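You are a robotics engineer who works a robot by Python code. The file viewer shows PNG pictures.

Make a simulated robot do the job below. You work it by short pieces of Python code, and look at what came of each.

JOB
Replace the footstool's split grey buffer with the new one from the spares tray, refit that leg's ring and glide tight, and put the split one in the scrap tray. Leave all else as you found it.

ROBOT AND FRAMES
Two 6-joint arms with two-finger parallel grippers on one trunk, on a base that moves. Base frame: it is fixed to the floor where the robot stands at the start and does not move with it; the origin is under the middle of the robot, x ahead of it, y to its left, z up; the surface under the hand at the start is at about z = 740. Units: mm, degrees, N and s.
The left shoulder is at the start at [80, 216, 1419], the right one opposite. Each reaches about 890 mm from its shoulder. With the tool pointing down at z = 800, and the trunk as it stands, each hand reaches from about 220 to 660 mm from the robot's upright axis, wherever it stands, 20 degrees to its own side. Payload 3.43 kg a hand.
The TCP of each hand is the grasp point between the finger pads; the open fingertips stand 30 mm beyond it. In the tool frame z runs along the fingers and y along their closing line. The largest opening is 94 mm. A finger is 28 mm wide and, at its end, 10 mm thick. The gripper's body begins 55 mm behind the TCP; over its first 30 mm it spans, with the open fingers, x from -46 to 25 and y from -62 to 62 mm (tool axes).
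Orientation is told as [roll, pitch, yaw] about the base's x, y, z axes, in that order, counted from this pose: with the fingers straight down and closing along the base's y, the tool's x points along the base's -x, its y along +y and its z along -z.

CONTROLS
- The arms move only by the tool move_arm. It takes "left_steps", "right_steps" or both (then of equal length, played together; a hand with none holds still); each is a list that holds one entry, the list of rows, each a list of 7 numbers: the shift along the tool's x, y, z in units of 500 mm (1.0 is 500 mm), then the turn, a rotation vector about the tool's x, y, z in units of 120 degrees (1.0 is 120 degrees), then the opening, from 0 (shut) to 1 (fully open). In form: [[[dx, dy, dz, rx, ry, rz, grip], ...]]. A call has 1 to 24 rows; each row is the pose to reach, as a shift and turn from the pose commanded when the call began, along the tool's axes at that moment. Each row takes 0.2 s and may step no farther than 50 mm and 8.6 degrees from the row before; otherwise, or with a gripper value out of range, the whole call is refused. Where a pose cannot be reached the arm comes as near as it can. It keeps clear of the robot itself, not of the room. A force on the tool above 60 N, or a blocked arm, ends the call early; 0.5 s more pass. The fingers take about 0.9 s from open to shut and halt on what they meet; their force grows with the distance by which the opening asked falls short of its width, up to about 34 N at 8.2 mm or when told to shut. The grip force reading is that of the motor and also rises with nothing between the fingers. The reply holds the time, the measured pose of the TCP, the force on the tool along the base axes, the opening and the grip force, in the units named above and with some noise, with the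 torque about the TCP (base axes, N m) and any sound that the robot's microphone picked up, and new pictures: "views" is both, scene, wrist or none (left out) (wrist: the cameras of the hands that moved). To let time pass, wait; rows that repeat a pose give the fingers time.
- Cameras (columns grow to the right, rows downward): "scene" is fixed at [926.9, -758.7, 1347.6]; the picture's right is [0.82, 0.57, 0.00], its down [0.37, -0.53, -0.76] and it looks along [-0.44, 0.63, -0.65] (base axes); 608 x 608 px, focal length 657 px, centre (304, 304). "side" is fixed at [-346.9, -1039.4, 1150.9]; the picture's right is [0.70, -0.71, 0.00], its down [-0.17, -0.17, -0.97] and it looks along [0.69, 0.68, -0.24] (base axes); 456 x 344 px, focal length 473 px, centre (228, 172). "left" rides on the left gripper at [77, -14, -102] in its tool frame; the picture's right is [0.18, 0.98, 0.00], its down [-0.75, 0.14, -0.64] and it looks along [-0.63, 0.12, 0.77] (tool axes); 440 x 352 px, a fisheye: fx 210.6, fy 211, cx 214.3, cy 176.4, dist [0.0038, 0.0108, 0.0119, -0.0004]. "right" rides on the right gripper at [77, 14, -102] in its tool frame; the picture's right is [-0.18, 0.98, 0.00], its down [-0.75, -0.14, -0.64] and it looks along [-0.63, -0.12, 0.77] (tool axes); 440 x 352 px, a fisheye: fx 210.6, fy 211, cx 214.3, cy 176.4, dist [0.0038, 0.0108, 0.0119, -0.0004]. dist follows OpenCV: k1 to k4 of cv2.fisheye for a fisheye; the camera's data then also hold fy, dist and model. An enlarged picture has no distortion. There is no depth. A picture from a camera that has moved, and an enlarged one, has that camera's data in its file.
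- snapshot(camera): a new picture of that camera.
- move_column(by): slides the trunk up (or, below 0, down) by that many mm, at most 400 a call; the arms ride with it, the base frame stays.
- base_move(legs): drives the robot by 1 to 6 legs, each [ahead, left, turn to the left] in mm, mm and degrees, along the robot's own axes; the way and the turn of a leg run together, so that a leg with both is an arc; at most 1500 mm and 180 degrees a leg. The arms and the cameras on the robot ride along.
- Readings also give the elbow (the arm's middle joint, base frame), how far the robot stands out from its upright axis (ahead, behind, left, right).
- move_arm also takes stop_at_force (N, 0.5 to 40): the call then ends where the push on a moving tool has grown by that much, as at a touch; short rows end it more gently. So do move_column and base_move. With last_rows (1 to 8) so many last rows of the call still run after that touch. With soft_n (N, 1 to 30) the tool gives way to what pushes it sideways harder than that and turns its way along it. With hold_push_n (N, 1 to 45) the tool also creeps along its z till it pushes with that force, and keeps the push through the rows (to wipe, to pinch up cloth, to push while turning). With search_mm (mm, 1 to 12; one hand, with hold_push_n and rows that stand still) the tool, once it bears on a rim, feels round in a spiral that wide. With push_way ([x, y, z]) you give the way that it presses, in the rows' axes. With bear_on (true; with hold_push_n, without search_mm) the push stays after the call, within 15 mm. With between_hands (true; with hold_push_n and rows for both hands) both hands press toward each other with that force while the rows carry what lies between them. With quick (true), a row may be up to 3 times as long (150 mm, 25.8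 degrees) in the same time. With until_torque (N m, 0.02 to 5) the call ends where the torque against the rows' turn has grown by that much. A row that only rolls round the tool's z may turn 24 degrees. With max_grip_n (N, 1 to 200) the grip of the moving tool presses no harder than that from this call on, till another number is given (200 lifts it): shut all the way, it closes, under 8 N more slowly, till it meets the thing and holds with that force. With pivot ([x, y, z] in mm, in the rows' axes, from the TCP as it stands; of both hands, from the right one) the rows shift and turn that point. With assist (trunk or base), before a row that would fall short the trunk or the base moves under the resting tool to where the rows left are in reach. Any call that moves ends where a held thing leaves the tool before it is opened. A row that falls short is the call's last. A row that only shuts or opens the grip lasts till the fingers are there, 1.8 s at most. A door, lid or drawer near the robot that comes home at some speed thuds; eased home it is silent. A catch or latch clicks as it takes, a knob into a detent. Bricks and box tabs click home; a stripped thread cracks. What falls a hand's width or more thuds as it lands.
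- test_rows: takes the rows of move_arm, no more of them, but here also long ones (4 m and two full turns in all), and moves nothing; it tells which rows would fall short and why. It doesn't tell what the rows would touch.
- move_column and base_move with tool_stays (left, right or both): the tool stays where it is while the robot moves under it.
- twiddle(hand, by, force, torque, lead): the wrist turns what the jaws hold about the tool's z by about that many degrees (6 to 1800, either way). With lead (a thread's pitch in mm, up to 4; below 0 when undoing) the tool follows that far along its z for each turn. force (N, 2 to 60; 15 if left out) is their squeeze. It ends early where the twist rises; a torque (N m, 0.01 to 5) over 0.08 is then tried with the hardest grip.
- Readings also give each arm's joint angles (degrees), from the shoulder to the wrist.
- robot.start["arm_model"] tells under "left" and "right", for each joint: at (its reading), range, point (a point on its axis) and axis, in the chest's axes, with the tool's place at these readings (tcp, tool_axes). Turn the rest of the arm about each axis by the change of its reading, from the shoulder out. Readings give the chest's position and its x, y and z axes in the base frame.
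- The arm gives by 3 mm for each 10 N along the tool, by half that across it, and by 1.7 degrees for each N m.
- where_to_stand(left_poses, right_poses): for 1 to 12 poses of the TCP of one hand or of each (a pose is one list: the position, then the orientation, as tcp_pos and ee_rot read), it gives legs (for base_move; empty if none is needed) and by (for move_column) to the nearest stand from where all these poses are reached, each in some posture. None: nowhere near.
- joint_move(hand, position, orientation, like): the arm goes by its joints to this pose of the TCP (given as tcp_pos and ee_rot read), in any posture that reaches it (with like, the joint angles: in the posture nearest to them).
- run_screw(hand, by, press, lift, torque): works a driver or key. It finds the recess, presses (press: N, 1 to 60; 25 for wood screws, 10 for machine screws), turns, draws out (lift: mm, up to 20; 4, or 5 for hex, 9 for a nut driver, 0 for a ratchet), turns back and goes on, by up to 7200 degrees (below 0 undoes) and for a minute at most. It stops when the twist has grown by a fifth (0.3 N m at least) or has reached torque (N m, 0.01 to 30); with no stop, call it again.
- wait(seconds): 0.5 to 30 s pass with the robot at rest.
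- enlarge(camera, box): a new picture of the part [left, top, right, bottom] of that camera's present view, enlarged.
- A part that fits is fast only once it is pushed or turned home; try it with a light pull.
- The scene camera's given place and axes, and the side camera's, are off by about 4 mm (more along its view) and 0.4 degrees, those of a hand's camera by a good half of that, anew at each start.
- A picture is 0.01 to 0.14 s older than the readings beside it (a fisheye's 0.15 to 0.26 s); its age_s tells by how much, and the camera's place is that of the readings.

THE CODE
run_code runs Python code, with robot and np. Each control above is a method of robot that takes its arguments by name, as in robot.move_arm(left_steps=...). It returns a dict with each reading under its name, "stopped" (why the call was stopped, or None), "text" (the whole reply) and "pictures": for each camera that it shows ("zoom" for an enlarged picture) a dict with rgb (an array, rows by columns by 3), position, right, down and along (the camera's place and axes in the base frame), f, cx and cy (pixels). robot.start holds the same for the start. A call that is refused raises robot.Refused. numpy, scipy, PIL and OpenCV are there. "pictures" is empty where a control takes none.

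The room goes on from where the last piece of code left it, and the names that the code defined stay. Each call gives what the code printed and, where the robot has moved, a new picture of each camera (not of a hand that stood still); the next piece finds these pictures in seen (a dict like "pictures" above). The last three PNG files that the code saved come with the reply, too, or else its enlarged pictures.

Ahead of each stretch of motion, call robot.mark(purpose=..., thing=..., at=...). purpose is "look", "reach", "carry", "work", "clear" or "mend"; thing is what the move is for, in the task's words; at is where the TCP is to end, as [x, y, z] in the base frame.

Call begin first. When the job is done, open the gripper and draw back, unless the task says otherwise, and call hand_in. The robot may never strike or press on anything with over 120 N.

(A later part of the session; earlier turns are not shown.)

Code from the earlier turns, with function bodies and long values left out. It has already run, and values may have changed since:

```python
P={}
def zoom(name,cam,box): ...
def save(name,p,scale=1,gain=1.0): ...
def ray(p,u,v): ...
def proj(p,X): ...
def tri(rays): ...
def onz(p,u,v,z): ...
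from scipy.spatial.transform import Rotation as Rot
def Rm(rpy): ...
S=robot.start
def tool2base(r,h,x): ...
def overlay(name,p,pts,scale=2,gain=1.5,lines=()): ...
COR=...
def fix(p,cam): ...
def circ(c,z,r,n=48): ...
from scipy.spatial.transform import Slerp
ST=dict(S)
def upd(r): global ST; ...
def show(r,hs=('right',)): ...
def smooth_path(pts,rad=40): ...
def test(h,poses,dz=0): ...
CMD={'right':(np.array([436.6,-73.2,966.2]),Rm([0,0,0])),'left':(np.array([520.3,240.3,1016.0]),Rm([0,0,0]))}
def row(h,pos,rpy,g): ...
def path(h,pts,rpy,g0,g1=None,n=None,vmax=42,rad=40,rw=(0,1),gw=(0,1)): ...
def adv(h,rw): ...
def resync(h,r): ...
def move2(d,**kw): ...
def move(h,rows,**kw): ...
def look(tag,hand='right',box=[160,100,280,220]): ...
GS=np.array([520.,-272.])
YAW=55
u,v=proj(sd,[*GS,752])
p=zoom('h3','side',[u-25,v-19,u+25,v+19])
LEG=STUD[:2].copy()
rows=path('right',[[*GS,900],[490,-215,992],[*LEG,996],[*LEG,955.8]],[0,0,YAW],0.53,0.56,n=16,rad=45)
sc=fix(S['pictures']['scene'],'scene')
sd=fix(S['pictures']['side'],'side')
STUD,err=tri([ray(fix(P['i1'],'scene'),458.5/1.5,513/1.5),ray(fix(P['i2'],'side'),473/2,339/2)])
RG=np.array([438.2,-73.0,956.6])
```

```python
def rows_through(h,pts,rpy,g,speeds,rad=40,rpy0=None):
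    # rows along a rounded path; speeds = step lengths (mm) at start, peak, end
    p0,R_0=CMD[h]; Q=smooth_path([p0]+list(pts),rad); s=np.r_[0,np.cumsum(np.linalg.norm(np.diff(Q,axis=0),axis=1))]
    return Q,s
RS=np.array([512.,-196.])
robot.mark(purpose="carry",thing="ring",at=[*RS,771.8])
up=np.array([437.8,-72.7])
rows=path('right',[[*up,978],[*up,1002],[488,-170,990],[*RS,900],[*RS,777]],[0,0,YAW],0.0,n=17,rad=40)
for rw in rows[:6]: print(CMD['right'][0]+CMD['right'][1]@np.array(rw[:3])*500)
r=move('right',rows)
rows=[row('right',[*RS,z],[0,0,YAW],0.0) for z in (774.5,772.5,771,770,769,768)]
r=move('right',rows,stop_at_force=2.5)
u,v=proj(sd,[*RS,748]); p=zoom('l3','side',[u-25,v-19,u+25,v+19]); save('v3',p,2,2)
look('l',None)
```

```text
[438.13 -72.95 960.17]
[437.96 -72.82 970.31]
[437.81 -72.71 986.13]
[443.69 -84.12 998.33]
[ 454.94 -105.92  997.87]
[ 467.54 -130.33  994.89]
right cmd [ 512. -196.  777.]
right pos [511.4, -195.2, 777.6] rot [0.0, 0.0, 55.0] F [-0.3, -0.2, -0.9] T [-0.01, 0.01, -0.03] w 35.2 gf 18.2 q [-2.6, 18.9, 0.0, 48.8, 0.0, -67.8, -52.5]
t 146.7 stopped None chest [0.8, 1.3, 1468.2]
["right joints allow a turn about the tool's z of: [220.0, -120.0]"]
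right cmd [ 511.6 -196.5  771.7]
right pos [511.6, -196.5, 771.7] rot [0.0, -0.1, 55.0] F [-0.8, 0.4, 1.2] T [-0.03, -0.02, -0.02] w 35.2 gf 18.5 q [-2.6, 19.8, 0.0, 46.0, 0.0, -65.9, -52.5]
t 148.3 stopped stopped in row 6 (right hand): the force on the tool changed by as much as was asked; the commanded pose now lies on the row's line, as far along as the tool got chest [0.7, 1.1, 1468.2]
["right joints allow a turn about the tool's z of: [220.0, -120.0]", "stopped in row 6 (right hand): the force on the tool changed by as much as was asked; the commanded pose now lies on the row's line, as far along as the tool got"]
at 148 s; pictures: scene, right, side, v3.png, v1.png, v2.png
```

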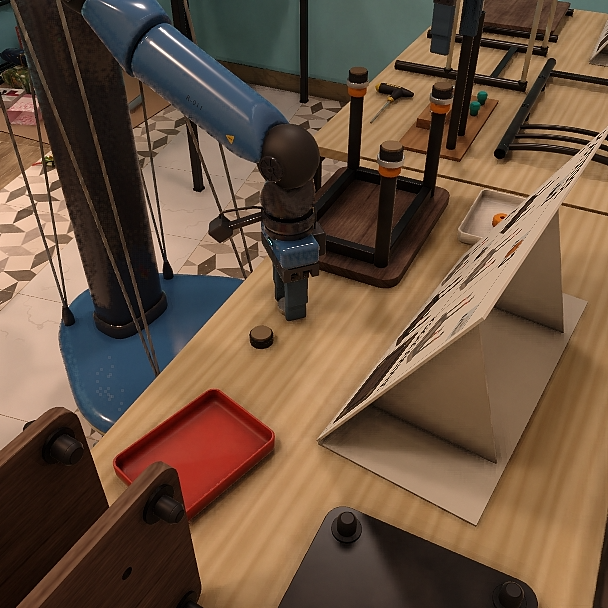

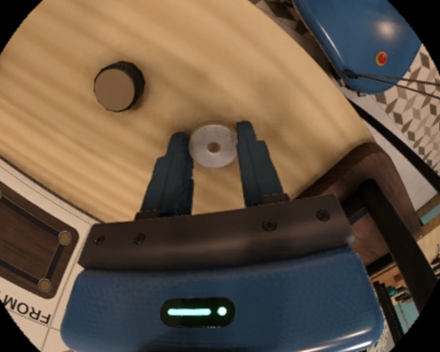

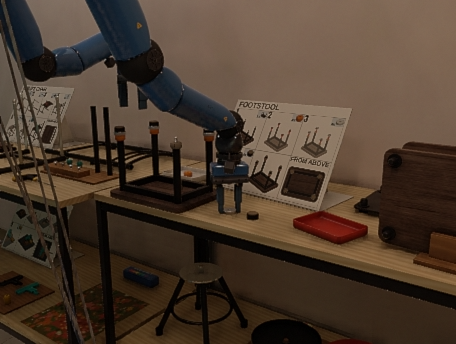

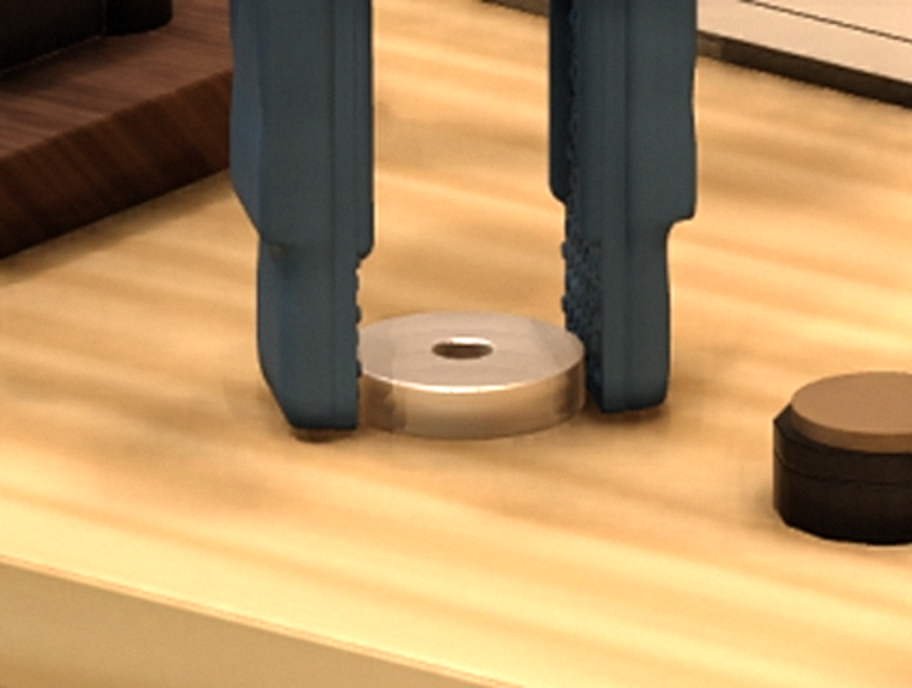

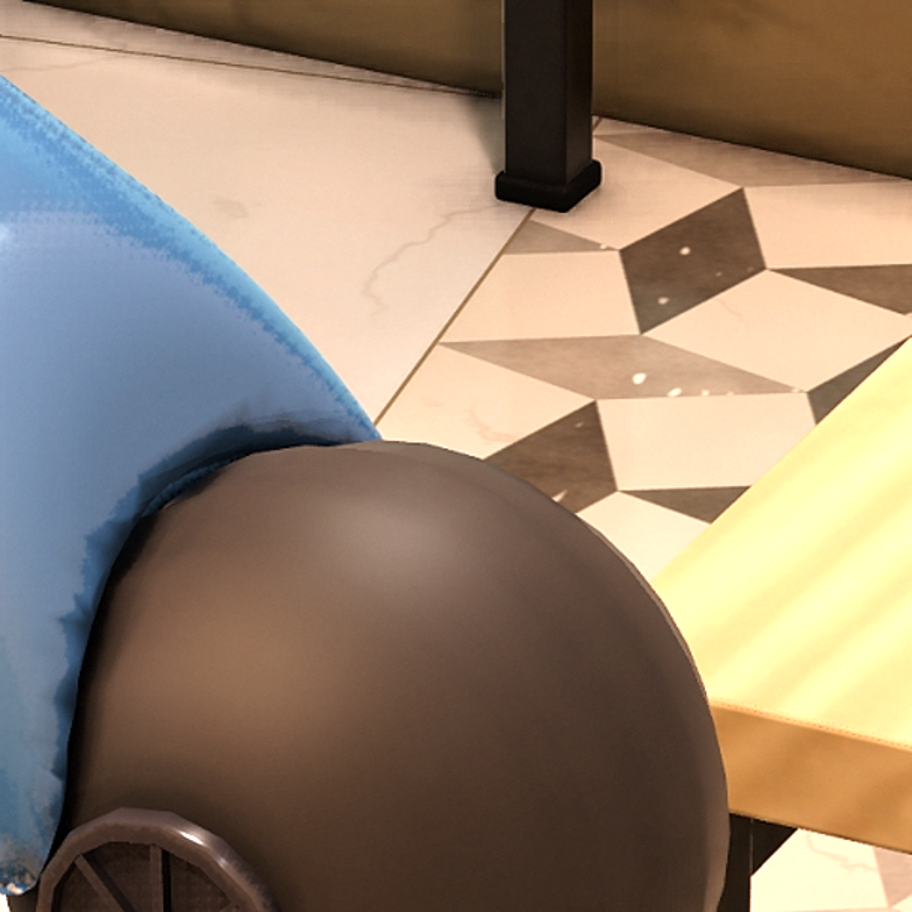

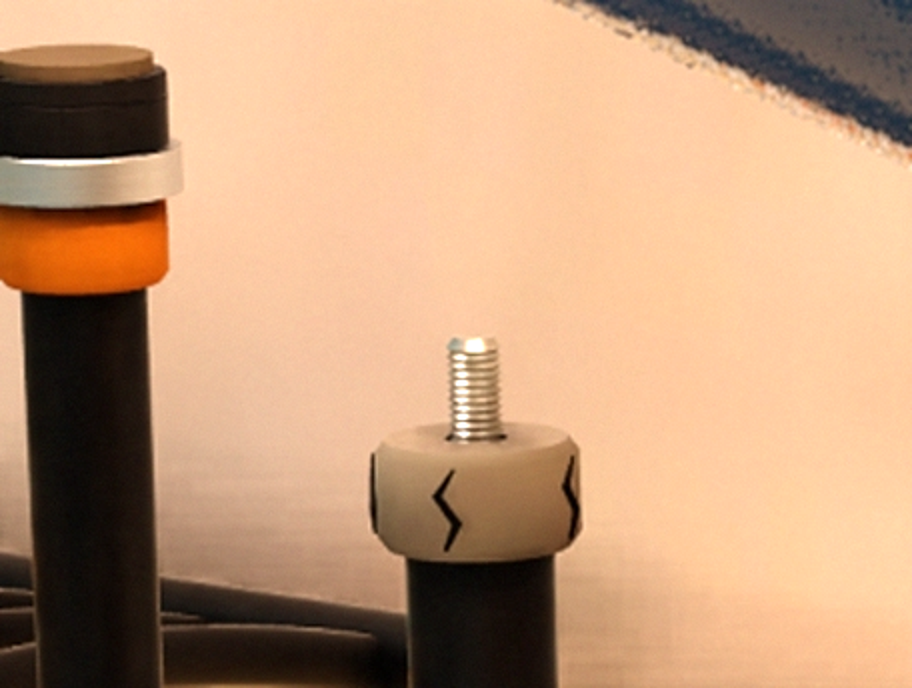

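```python
CMD['right']=(np.array([*RS,771.6]),Rm([0,0,YAW]))
robot.mark(purpose="clear",thing="ring",at=[*RS,771.6])
r=move('right',[row('right',[*RS,771.6],[0,0,YAW],0.56)])
A=np.array([437.8,-72.9])
robot.mark(purpose="reach",thing="split grey buffer",at=[*A,941.2])
rows=path('right',[[*RS,900],[490,-175,985],[*A,992],[*A,941.2]],[0,0,YAW],0.56,0.5,n=14,rad=40)
r=move('right',rows)
look('m')
```

```text
right cmd [ 512.  -196.   771.6]
right pos [511.8, -196.4, 771.3] rot [0.0, 0.0, 55.0] F [0.5, 0.5, -0.6] T [0.01, -0.02, -0.03] w 52.8 gf 0.1 q [-2.6, 19.9, 0.0, 45.8, 0.0, -65.8, -52.5]
t 149.2 stopped None chest [0.9, 1.2, 1468.2]
["right joints allow a turn about the tool's z of: [220.0, -120.0]"]
right cmd [437.8 -72.9 941.2]
right pos [437.5, -72.7, 938.7] rot [-0.3, -0.1, 55.4] F [-1.1, -0.7, -0.4] T [-0.02, 0.01, 0.02] w 47.8 gf 0.0 q [-21.8, 4.4, 0.0, 98.4, -0.1, -102.6, -33.6]
t 152.5 stopped None chest [0.9, 1.3, 1468.2]
["right joints allow a turn about the tool's z of: [200.0, -130.0]"]
at 153 s; pictures: scene, right, side, v1.png, v2.png, v3.png
```

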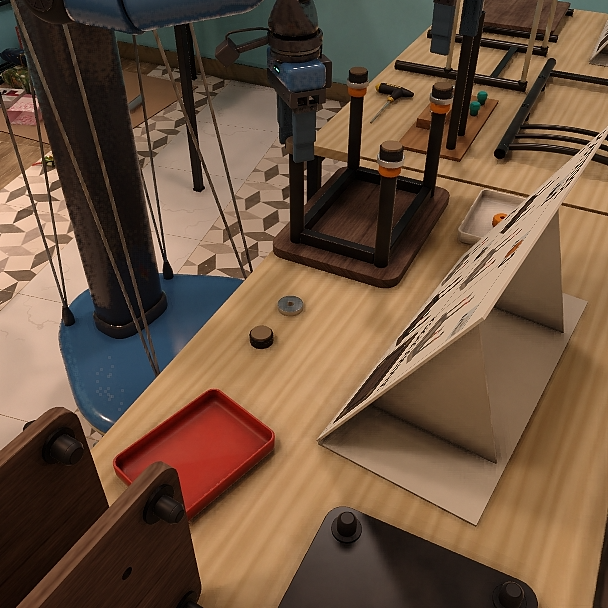

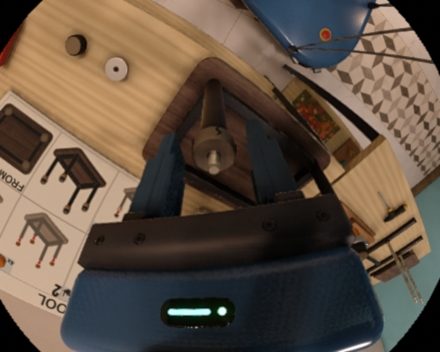

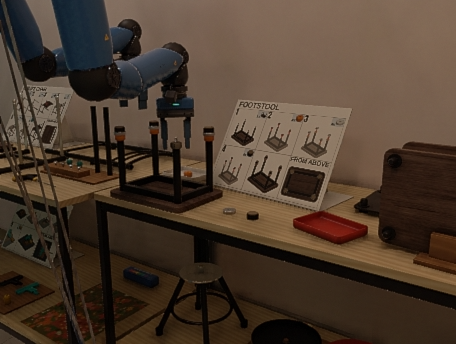

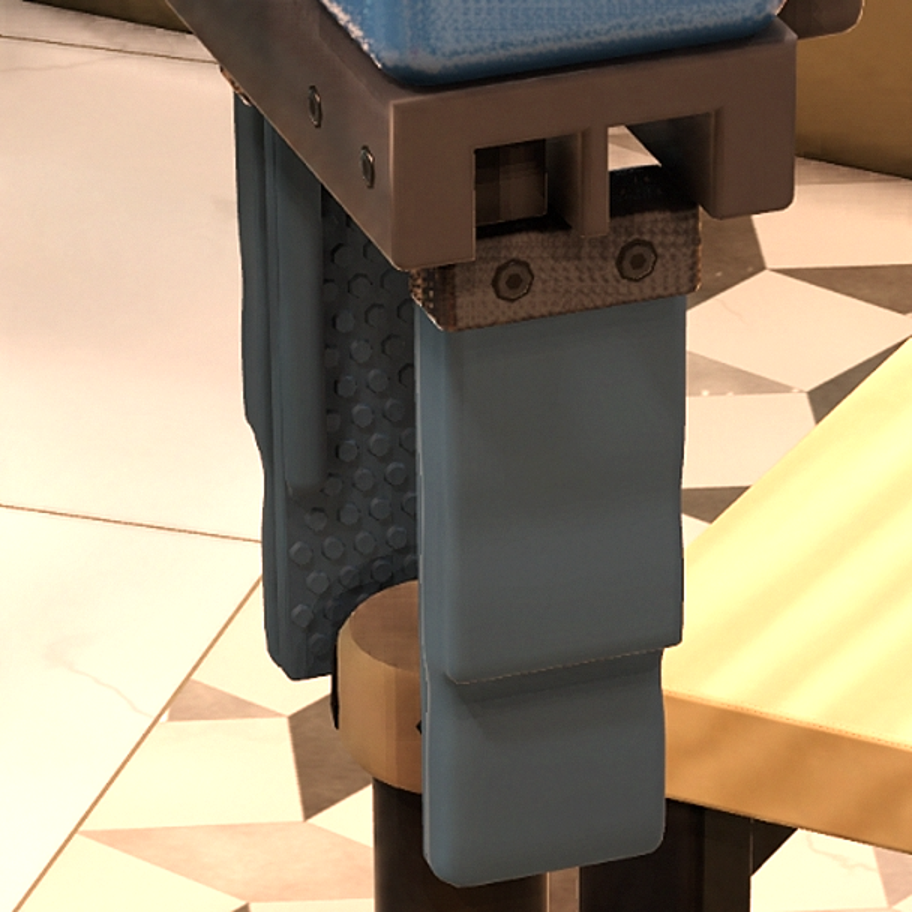

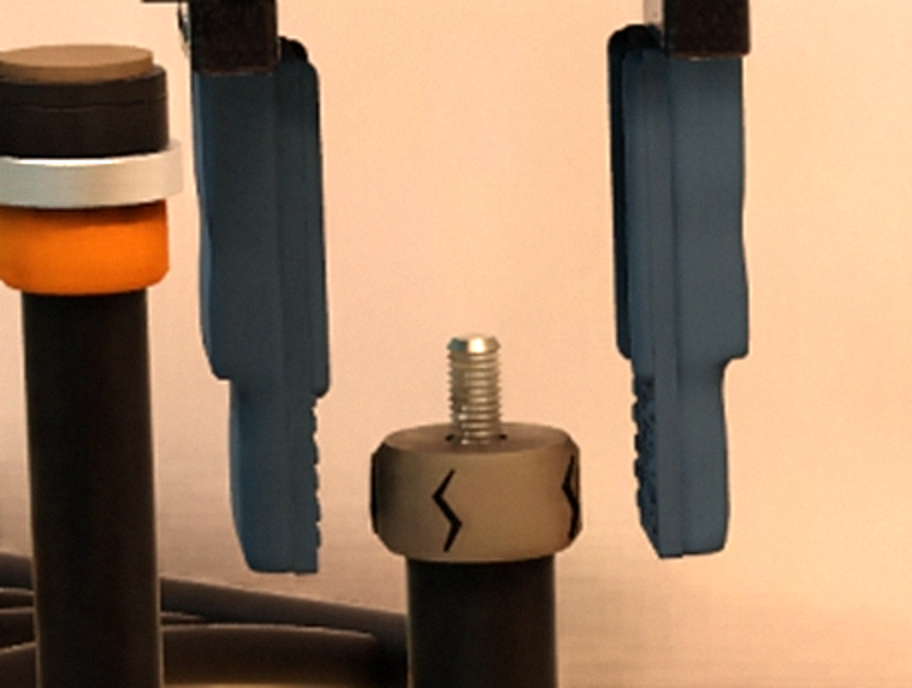

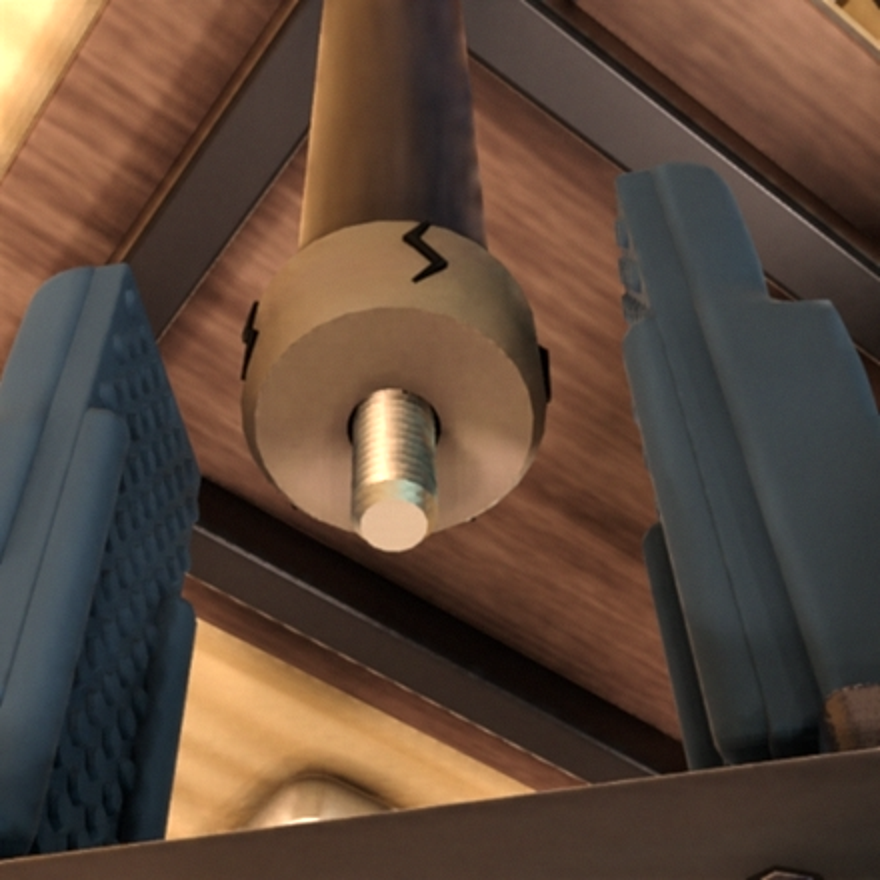

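```python
AM=robot.start['arm_model']
def fk(h,q,chest):
    m=AM[h]; pts=[np.array(p,float) for p in m['point']]+[np.array(m['tcp'],float)]; ax=[np.array(a,float) for a in m['axis']]; T=np.array(m['tool_axes'],float)
    for i in range(7):
        if np.linalg.norm(ax[i])<.5: continue
        R=Rot.from_rotvec(ax[i]/np.linalg.norm(ax[i])*np.radians(q[i]-m['at'][i])).as_matrix()
        for j in range(i+1,8): pts[j]=pts[i]+R@(pts[j]-pts[i])
        for j in range(i+1,7): ax[j]=R@ax[j]
        T=T@R.T
    return np.array(pts)+chest,ax,T
pts,ax,T=fk('right',ST['right_joint angles'],np.array([0,0,1468.8])); print(pts)
def tube(a,b,r,ts):
    d=(b-a)/np.linalg.norm(b-a); u=np.cross(d,[0,0,1]); u/=np.linalg.norm(u); v=np.cross(d,u); t=np.linspace(0,2*np.pi,37)
    return [b-d*s+r*(np.outer(np.cos(t),u)+np.outer(np.sin(t),v)) for s in ts]
p=zoom('fa','side',[70,25,200,123]); overlay('v1',fix(p,'side'),pts[3:],2,2.2,tube(pts[4],pts[5],40,[60,100,133,170,210]))
p=zoom('brd','left',[20,90,220,250]); save('v2',p,2,1.2)
print('rack',tri([ray(sc,62,408),ray(sd,388,143)]), onz(sc,158,463,960), onz(sc,62,408,960))
```

```text
[[  79.7  -215.7  1570.9 ]
 [  79.7  -215.7  1469.  ]
 [  87.48 -212.57 1360.6 ]
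 [ 139.81 -191.67 1110.56]
 [ 239.48 -151.74 1096.94]
 [ 434.98  -73.64 1144.88]
 [ 435.24  -73.66 1074.88]
 [ 435.81  -73.65  939.88]]
rack (array([ 590.52, -593.08,  967.3 ]), [3.81, 3.81]) [ 682.93 -588.44  960.  ] [ 587.03 -593.87  960.  ]
at 153 s; pictures: v1.png, v2.png
```

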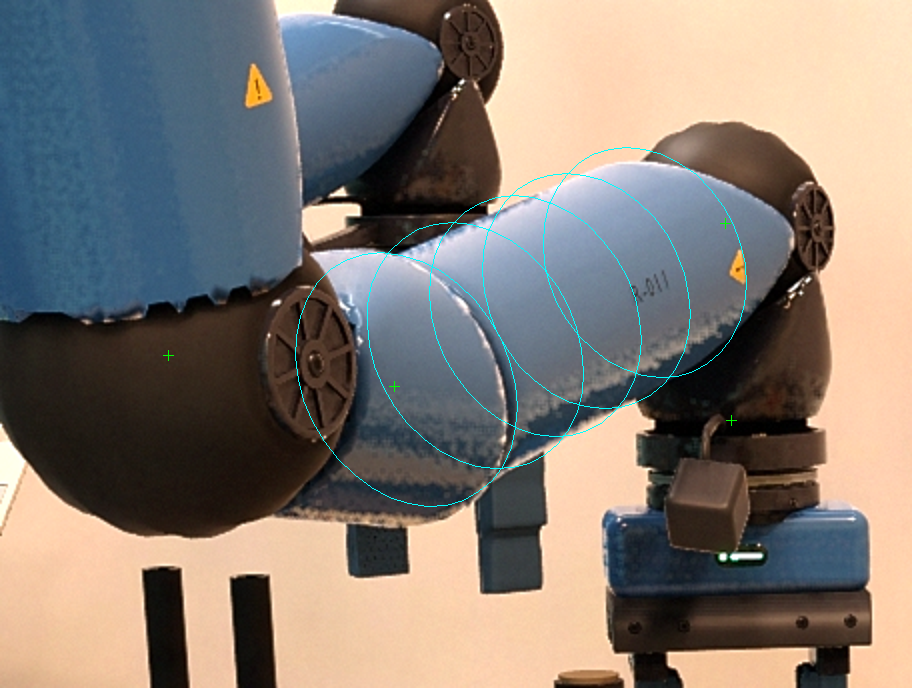

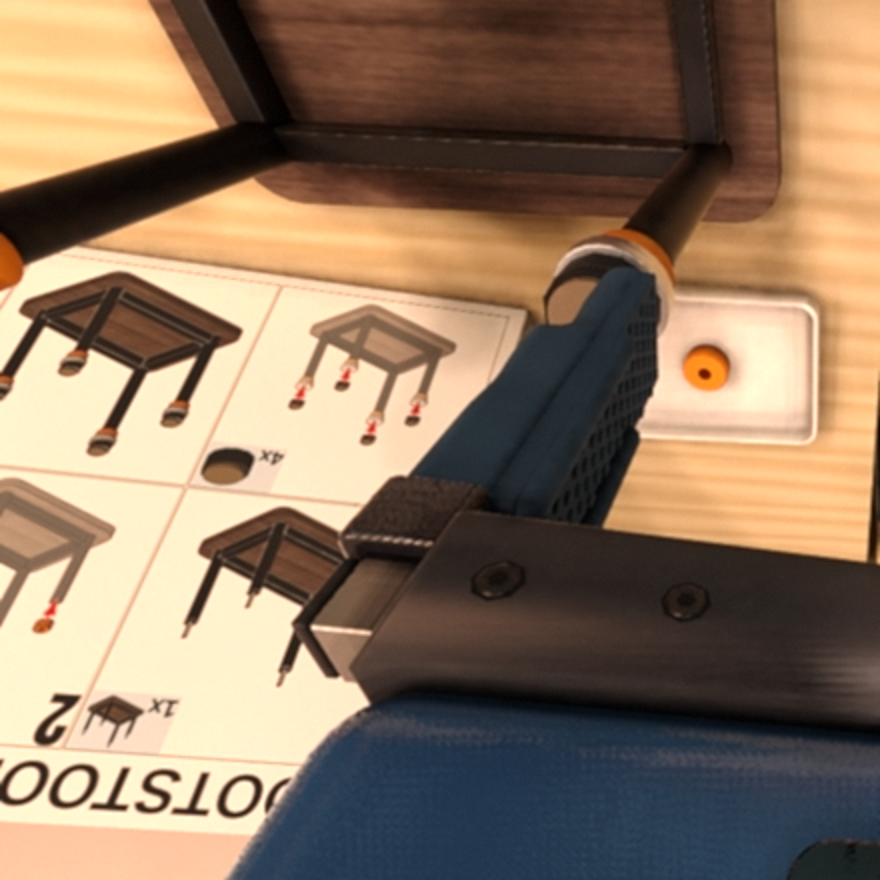

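```python
from scipy.optimize import least_squares
def ik(h,pos,rpy,chest,q0):
    Rt=Rm(rpy)
    def f(x):
        q=[x[0],x[1],0,x[2],x[3],x[4],x[5]]; p,a,T=fk(h,q,chest)
        return np.r_[p[7]-pos,200*Rot.from_matrix(Rt.T@T.T).as_rotvec()]
    s=least_squares(f,q0); x=s.x; return [x[0],x[1],0,x[2],x[3],x[4],x[5]],np.linalg.norm(s.fun)
def clear(p,leg):
    a,b=p[4],p[5]; best=1e9
    for X in circ(leg,948.3,15):
        t=np.clip((X-a)@(b-a)/((b-a)@(b-a)),-0.5,1); best=min(best,np.linalg.norm(a+t*(b-a)-X))
    return best-41
FAR=onz(sc,443,86,948.3); print(FAR)
a=ray(fix(P['t1'],'scene'),534/1.5,433/1.5);b=ray(fix(P['t2'],'side'),455/2,262/2);c=ray(fix(P['t3'],'left'),402/2,464/2); d=ray(fix(P['brd'],'left'),704/2,374/2)
print('new',tri([a,b]),tri([a,b,c,d]))
print('board corner',onz(fix(P['brd'],'left'),528/2,311/2,745))
for cz in (1330,1320,1310,1300,1290):
    q,e=ik('left',np.array([677,164,778.]),[0,0,-55],np.array([0,0,cz]),[-5,40,30,0,-70,-50])
    p,_,_=fk('left',q,np.array([0,0,cz])); 
    t=robot.test_rows(left_steps=[[row('left',[677,164,778+1468.5-cz],[0,0,-55],1)]])['text']
    print(cz,np.round(q,1),round(e,2),'clear',round(clear(p,FAR),1),t[:150])
```

```text
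[544.57 162.83 948.3 ]
new (array([678.1 , 165.01, 758.55]), [0.06, 0.06]) (array([678.13, 165.27, 758.44]), [0.11, 0.17, 0.35, 0.26])
board corner [660.25  49.86 745.  ]
1330 [ -4.9  53.9   0.   12.5   0.  -65.1 -50.1] 6.64 clear 37.1 left hand would fall short: row 1 (row 1: the arm is stretched; short by 9.0 mm and 2.0 degrees; the last pose is in reach with the trunk moved by -15
1320 [ -4.9  54.7   0.   12.5   0.  -66.7 -50.1] 2.9 clear 36.4 left hand would fall short: row 1 (row 1: the arm is stretched; short by 4.0 mm and 1.0 degrees; the last pose is in reach with the trunk moved by -15
1310 [ -4.9  52.7   0.   18.6   0.  -71.3 -50.1] 0.0 clear 30.1 every row is in reach
1300 [ -4.9  49.3   0.   27.3   0.  -76.7 -50.1] 0.0 clear 20.4 every row is in reach
1290 [ -4.9  47.7   0.   32.4   0.  -80.2 -50.1] 0.0 clear 13.8 every row is in reach
at 153 s; pictures: scene, side
```

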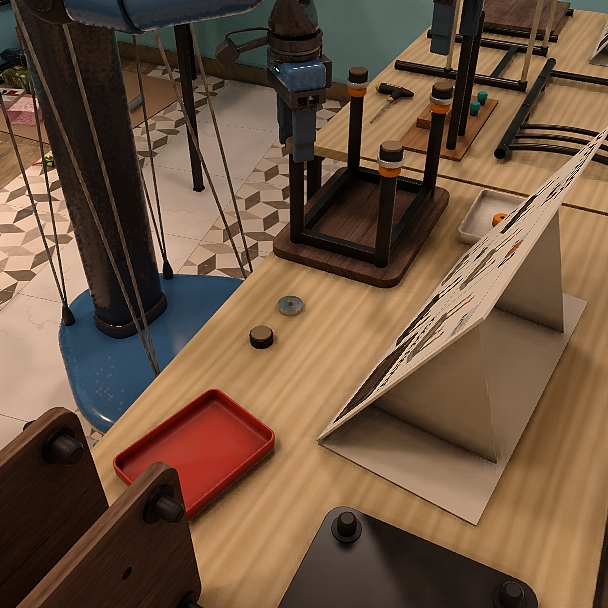

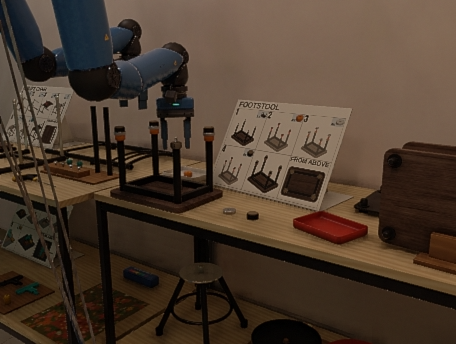

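```python
CMD['right']=(np.array([*A,939.6]),Rm([0,0,YAW]))
B=np.array([437.5,-72.6])
robot.mark(purpose="reach",thing="split grey buffer",at=[*B,941.2])
r=move('right',[row('right',[*B,941.2],[0,0,YAW],0.42),row('right',[*B,941.2],[0,0,YAW],0.0)],max_grip_n=20)
SC=np.array([575.,-455.]); NEW=np.array([678.1,165.2]); LY=-55
n=17
rr=path('right',[[*B,985],[*B,1006],[*SC,1000],[*SC,947]],[0,0,0],0.0,n=n,rad=55,rw=(0.25,1))
rl=path('left',[[610,222,1012],[*NEW,985],[*NEW,942.5]],[0,0,LY],1.0,0.54,n=n,rad=40,gw=(0.2,0.9))
for rw in rr[:6]: print(CMD['right'][0]+CMD['right'][1]@np.array(rw[:3])*500)
print(robot.test_rows(right_steps=[rr],left_steps=[rl])['text'])
```

```text
right cmd [437.5 -72.6 941.2]
right pos [435.6, -73.1, 941.6] rot [-0.3, -0.1, 55.4] F [-0.1, -0.9, 0.5] T [0.0, -0.03, -0.01] w 28.8 gf 18.9 q [-21.9, 4.3, 0.0, 98.8, -0.1, -103.0, -33.6]
t 154.3 stopped None chest [0.9, 1.3, 1468.2]
["right joints allow a turn about the tool's z of: [200.0, -130.0]"]
[437.5  -72.6  946.19]
[437.5  -72.6  960.34]
[437.5  -72.6  982.44]
[ 441.82  -84.61 1002.95]
[ 453.39 -116.78 1005.23]
[ 466.44 -153.09 1004.74]
every row is in reach
at 154 s; pictures: scene, right, side
```

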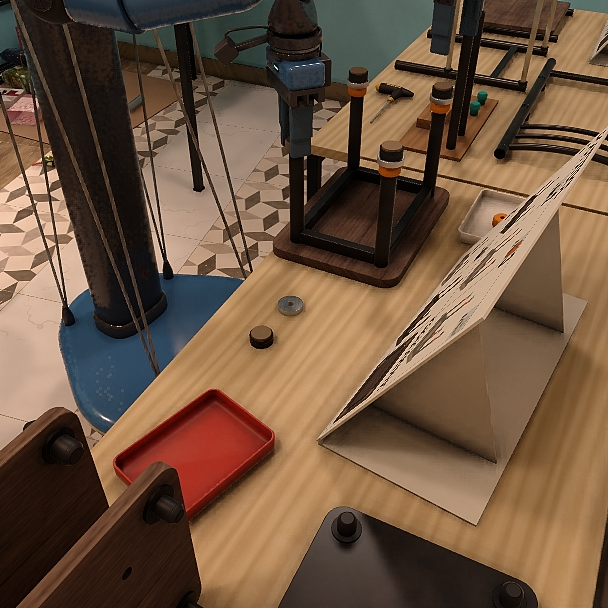

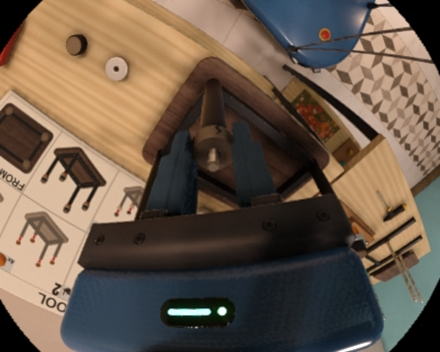

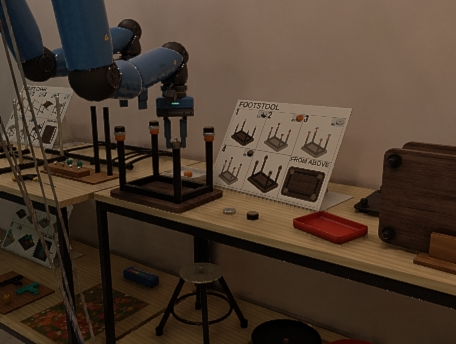

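```python
def along(h,pts,steps,rpy,g0,g1=None,rad=40,rw=(0,1),gw=(0,1)):
    # steps: relative step lengths, scaled to the path's length
    p0,R_0=CMD[h]; R1=Rm(rpy); g1=g0 if g1 is None else g1
    Q=smooth_path([p0]+list(pts),rad); s=np.r_[0,np.cumsum(np.linalg.norm(np.diff(Q,axis=0),axis=1))]
    c=np.cumsum(steps)/np.sum(steps)*s[-1]; sl=Slerp([0,1],Rot.from_matrix([R_0,R1])); rows=[]; n=len(steps)
    for i in range(n):
        t=(i+1)/n; pos=np.array([np.interp(c[i],s,Q[:,k]) for k in range(3)])
        tr=np.clip((t-rw[0])/(rw[1]-rw[0]),0,1); tr=3*tr*tr-2*tr**3
        tg=np.clip((t-gw[0])/(gw[1]-gw[0]),0,1)
        rows.append(row(h,pos,sl(tr).as_matrix(),g0+(g1-g0)*tg))
    return rows
def pr(h,rows): print(np.array([CMD[h][0]+CMD[h][1]@np.array(rw[:3])*500 for rw in rows]).round(1).tolist())
steps=[3,7,11,13,15,20,30,40,46,47,47,47,46,42,36,28,20,12,5]
rr=along('right',[[*B,985],[*B,1006],[*SC,1000],[*SC,947]],steps,[0,0,0],0.0,rad=55,rw=(0.3,1))
rl=path('left',[[610,222,1012],[*NEW,985],[*NEW,942.5]],[0,0,LY],1.0,0.54,n=len(steps),rad=40,gw=(0.2,0.9))
pr('right',rr)
robot.mark(purpose="carry",thing="split grey buffer (left hand on its way to the new buffer)",at=[*SC,775])
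r=move2({'right':rr,'left':rl})
p=zoom('n3','left',[170,120,260,210]); overlay('v3',fix(p,'left'),[],2,1.2,[circ(NEW,758.5,13),circ(NEW,758.5,4.5)])
look('n',None)
```

```text
[[437.5, -72.6, 944.1], [437.5, -72.6, 950.9], [437.5, -72.6, 961.6], [437.5, -72.6, 974.2], [437.5, -72.6, 988.8], [440.8, -81.8, 1002.3], [450.6, -109.1, 1005.1], [463.8, -145.6, 1004.9], [478.9, -187.7, 1004.2], [494.3, -230.6, 1003.5], [509.8, -273.6, 1002.8], [525.2, -316.5, 1002.2], [540.3, -358.6, 1001.5], [554.1, -397.0, 1000.9], [565.8, -429.5, 997.0], [573.3, -450.2, 982.0], [575.0, -455.0, 963.5], [575.0, -455.0, 951.9], [575.0, -455.0, 947.0]]
right cmd [ 575. -455.  947.]
left cmd [678.1 165.2 942.5]
right pos [575.4, -454.0, 947.3] rot [0.0, 0.1, 0.2] F [-0.3, 0.5, 0.5] T [-0.01, -0.02, 0.02] w 28.8 gf 18.7 q [25.8, 33.7, 0.0, 56.8, 0.0, -90.5, -26.0]
left pos [679.4, 166.7, 941.2] rot [-0.2, 0.3, -54.7] F [-0.1, -0.5, -0.4] T [-0.01, 0.03, 0.01] w 51.0 gf 0.1 q [-4.7, 51.8, 0.0, 21.7, 0.0, -73.8, -50.0]
t 158.6 stopped None chest [1.0, 1.1, 1468.2]
["left joints allow a turn about the tool's z of: [120.0, -220.0]", "right joints allow a turn about the tool's z of: [190.0, -140.0]"]
at 159 s; pictures: scene, right, left, side, v3.png, v1.png, v2.png
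```

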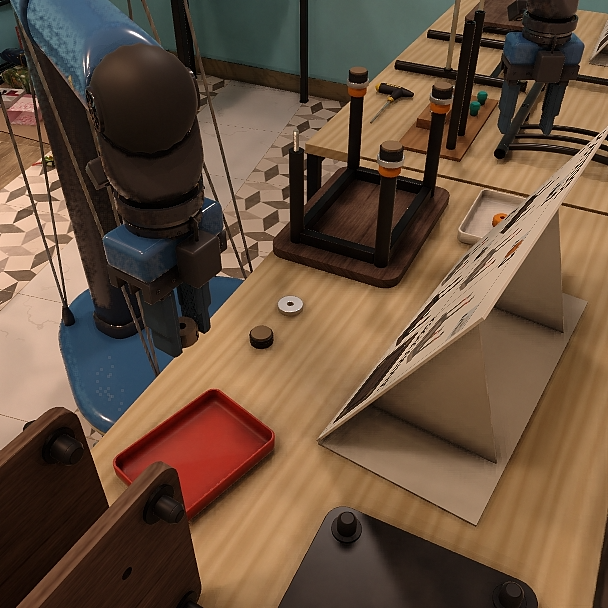

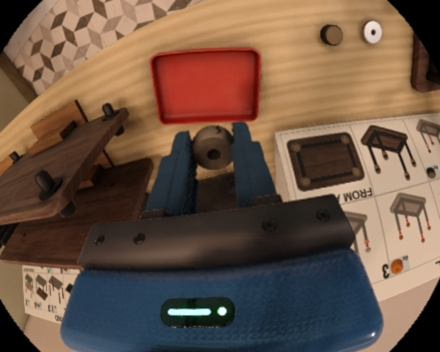

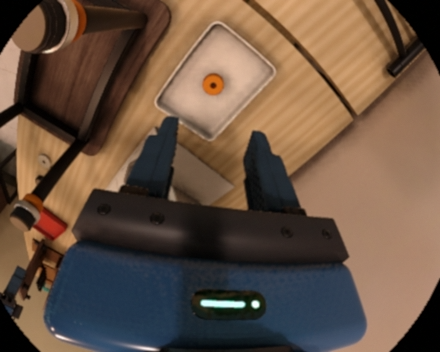

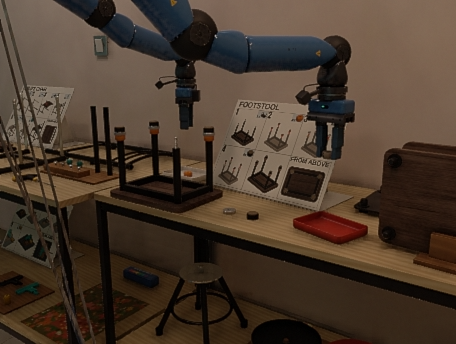

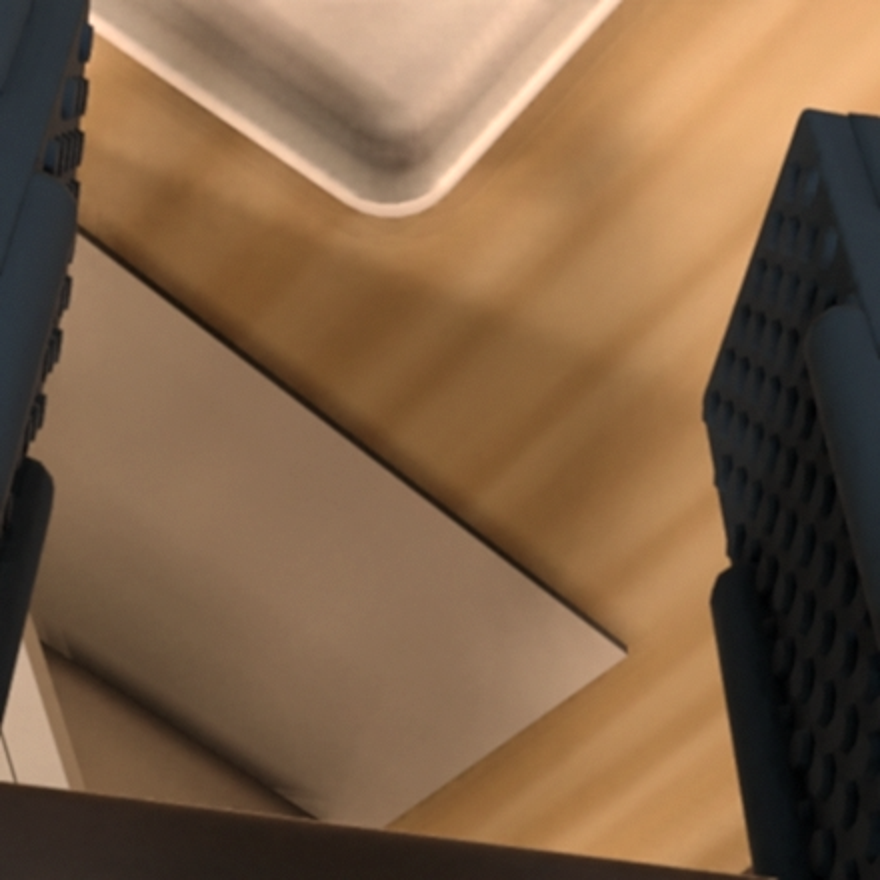

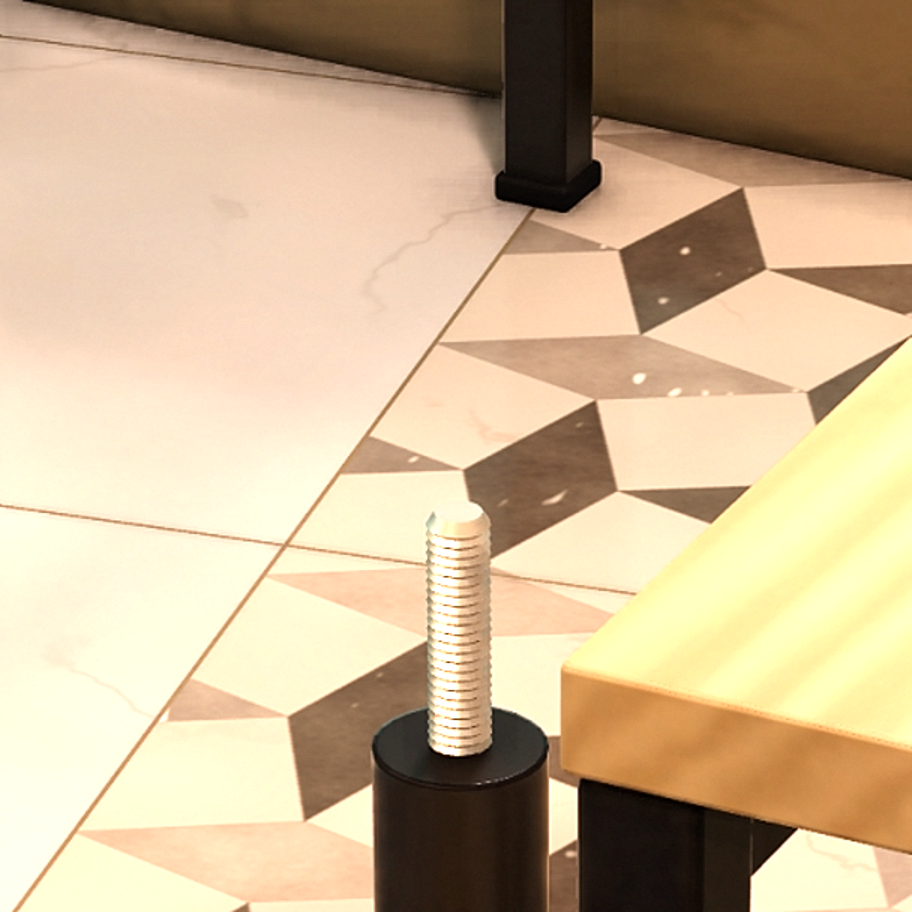

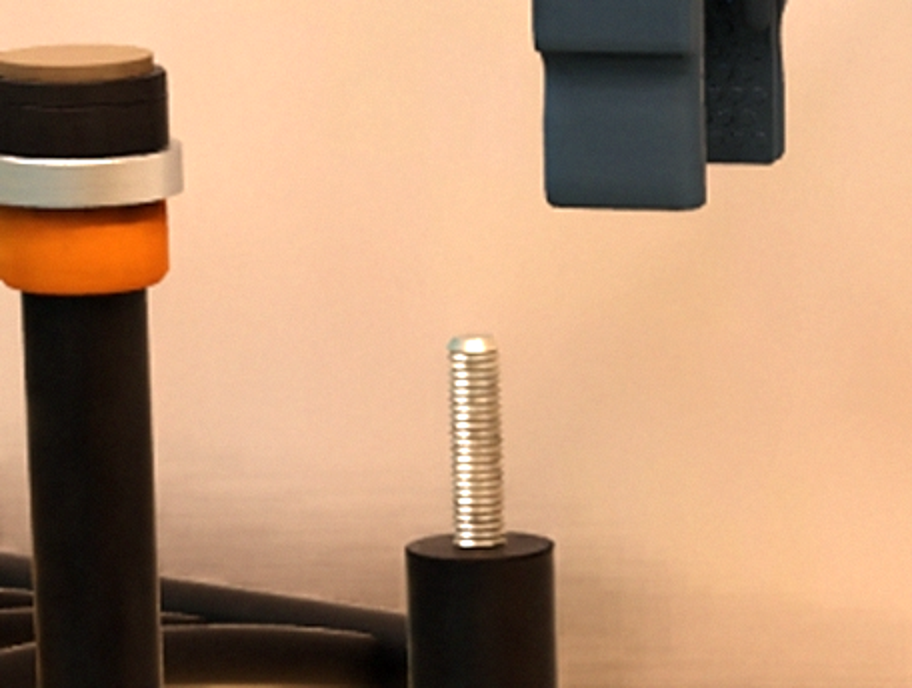

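```python
p,_,_=fk('left',ST['left_joint angles'],np.array([0,0,1468.2-165])); print(p[7],'clear',clear(p,FAR))
w=ST['left_width']/2
def fingers(pos,rpy,w):
    R=Rm(rpy); out=[]
    for sy in(1,-1): out.append([np.array(pos)+R@np.array(c) for c in [(14,sy*w,30),(-14,sy*w,30),(-14,sy*(w+10),30),(14,sy*(w+10),30),(14,sy*w,30)]])
    return out
F=fingers([*NEW,942.5],[0,0,LY],w+0.5)
p=zoom('o1','scene',[490,90,570,170]); overlay('v1',fix(p,'scene'),[],1.5,1.8,F)
p=zoom('o2','side',[160,105,210,143]); overlay('v2',fix(p,'side'),[],2,2.3,F)
p=zoom('o3','left',[150,15,280,145]); overlay('v3',fix(p,'left'),[],2,1.2,[circ(NEW,758.5,13),circ(NEW,758.5,4.5)]+fingers([*NEW,777.5],[0,0,LY],w))
```

```text
[678.42 166.29 777.93] clear 26.89660855227811
at 159 s; pictures: v1.png, v2.png, v3.png
```

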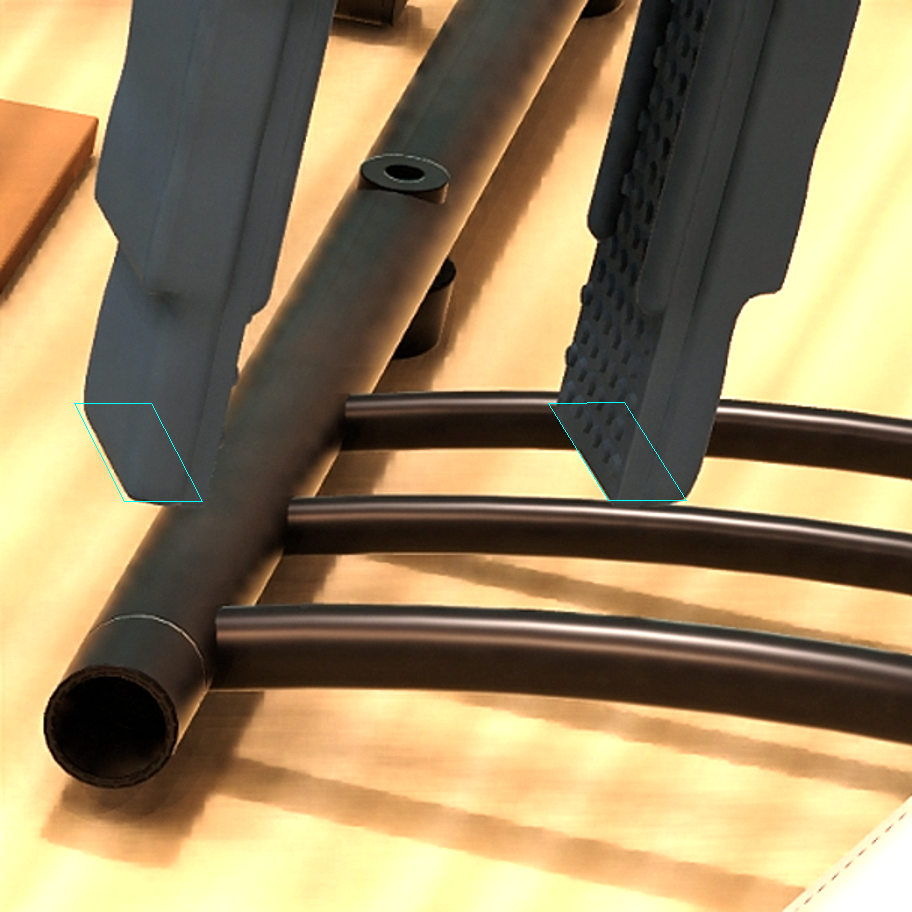

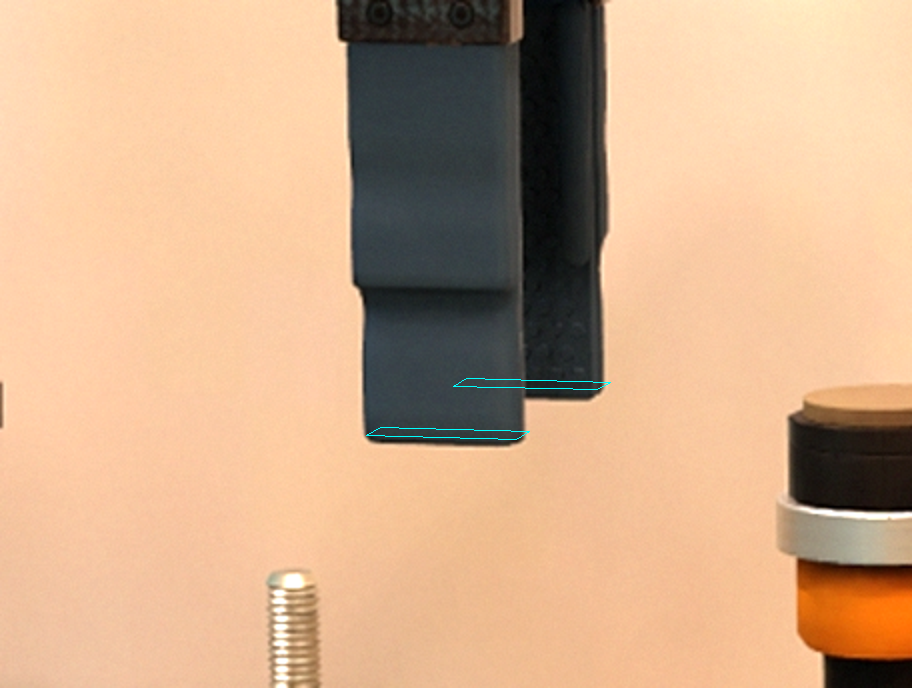

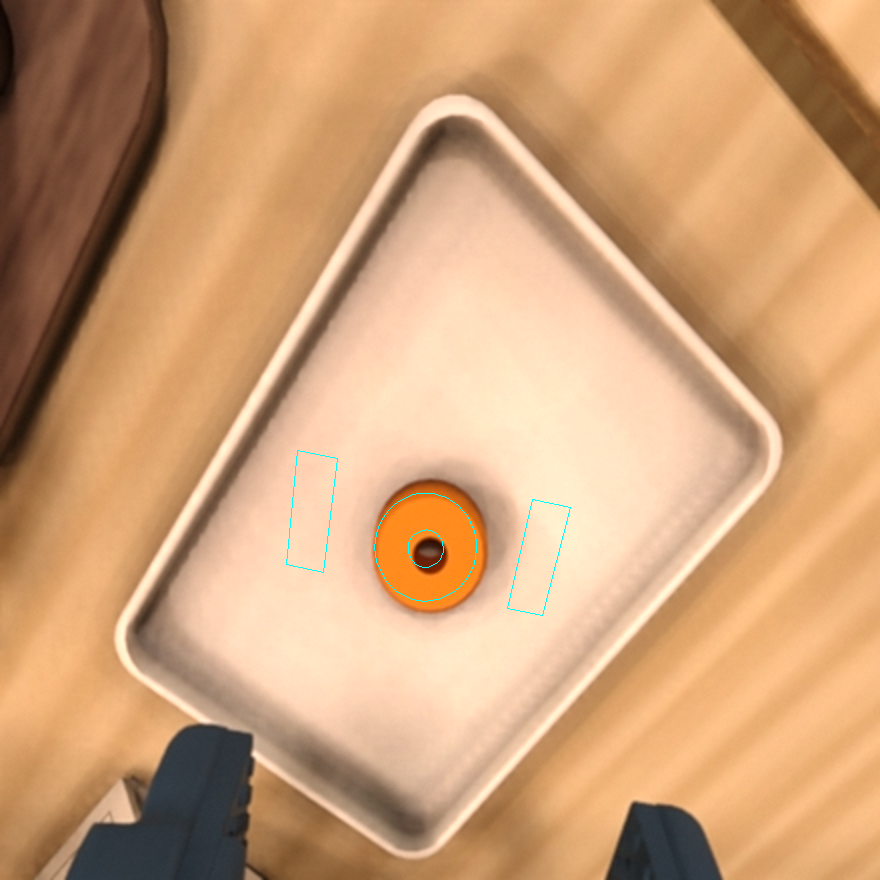

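```python
robot.mark(purpose="carry",thing="split grey buffer (left hand goes down round the new buffer)",at=[*SC,783])
r=upd(robot.move_column(by=-164)); show(r,('right','left'))
for h in CMD: CMD[h]=(CMD[h][0]-[0,0,164],CMD[h][1])
p=zoom('p1','side',[125,95,205,155]); save('v1',p,2,2.2)
p=zoom('p2','side',[158,155,218,200]); save('v2',p,2,2.0)
p=zoom('p3','left',[155,100,275,220]); save('v3',p,2,1.3)
```

```text
right pos [574.9, -455.1, 783.0] rot [0.0, 0.1, 0.2] F [0.3, -0.5, -0.4] T [0.02, 0.01, 0.02] w 28.8 gf 19.3 q [25.8, 33.7, 0.0, 57.1, 0.0, -90.8, -26.0]
left pos [677.6, 166.5, 779.0] rot [-0.2, 0.3, -54.7] F [-0.4, -0.1, 0.0] T [-0.02, -0.01, -0.02] w 51.0 gf 0.0 q [-4.7, 51.1, 0.0, 23.4, 0.0, -74.8, -50.0]
t 161.0 stopped None chest [-0.5, -0.6, 1302.8]
at 161 s; pictures: scene, right, left, side, v1.png, v2.png, v3.png
```

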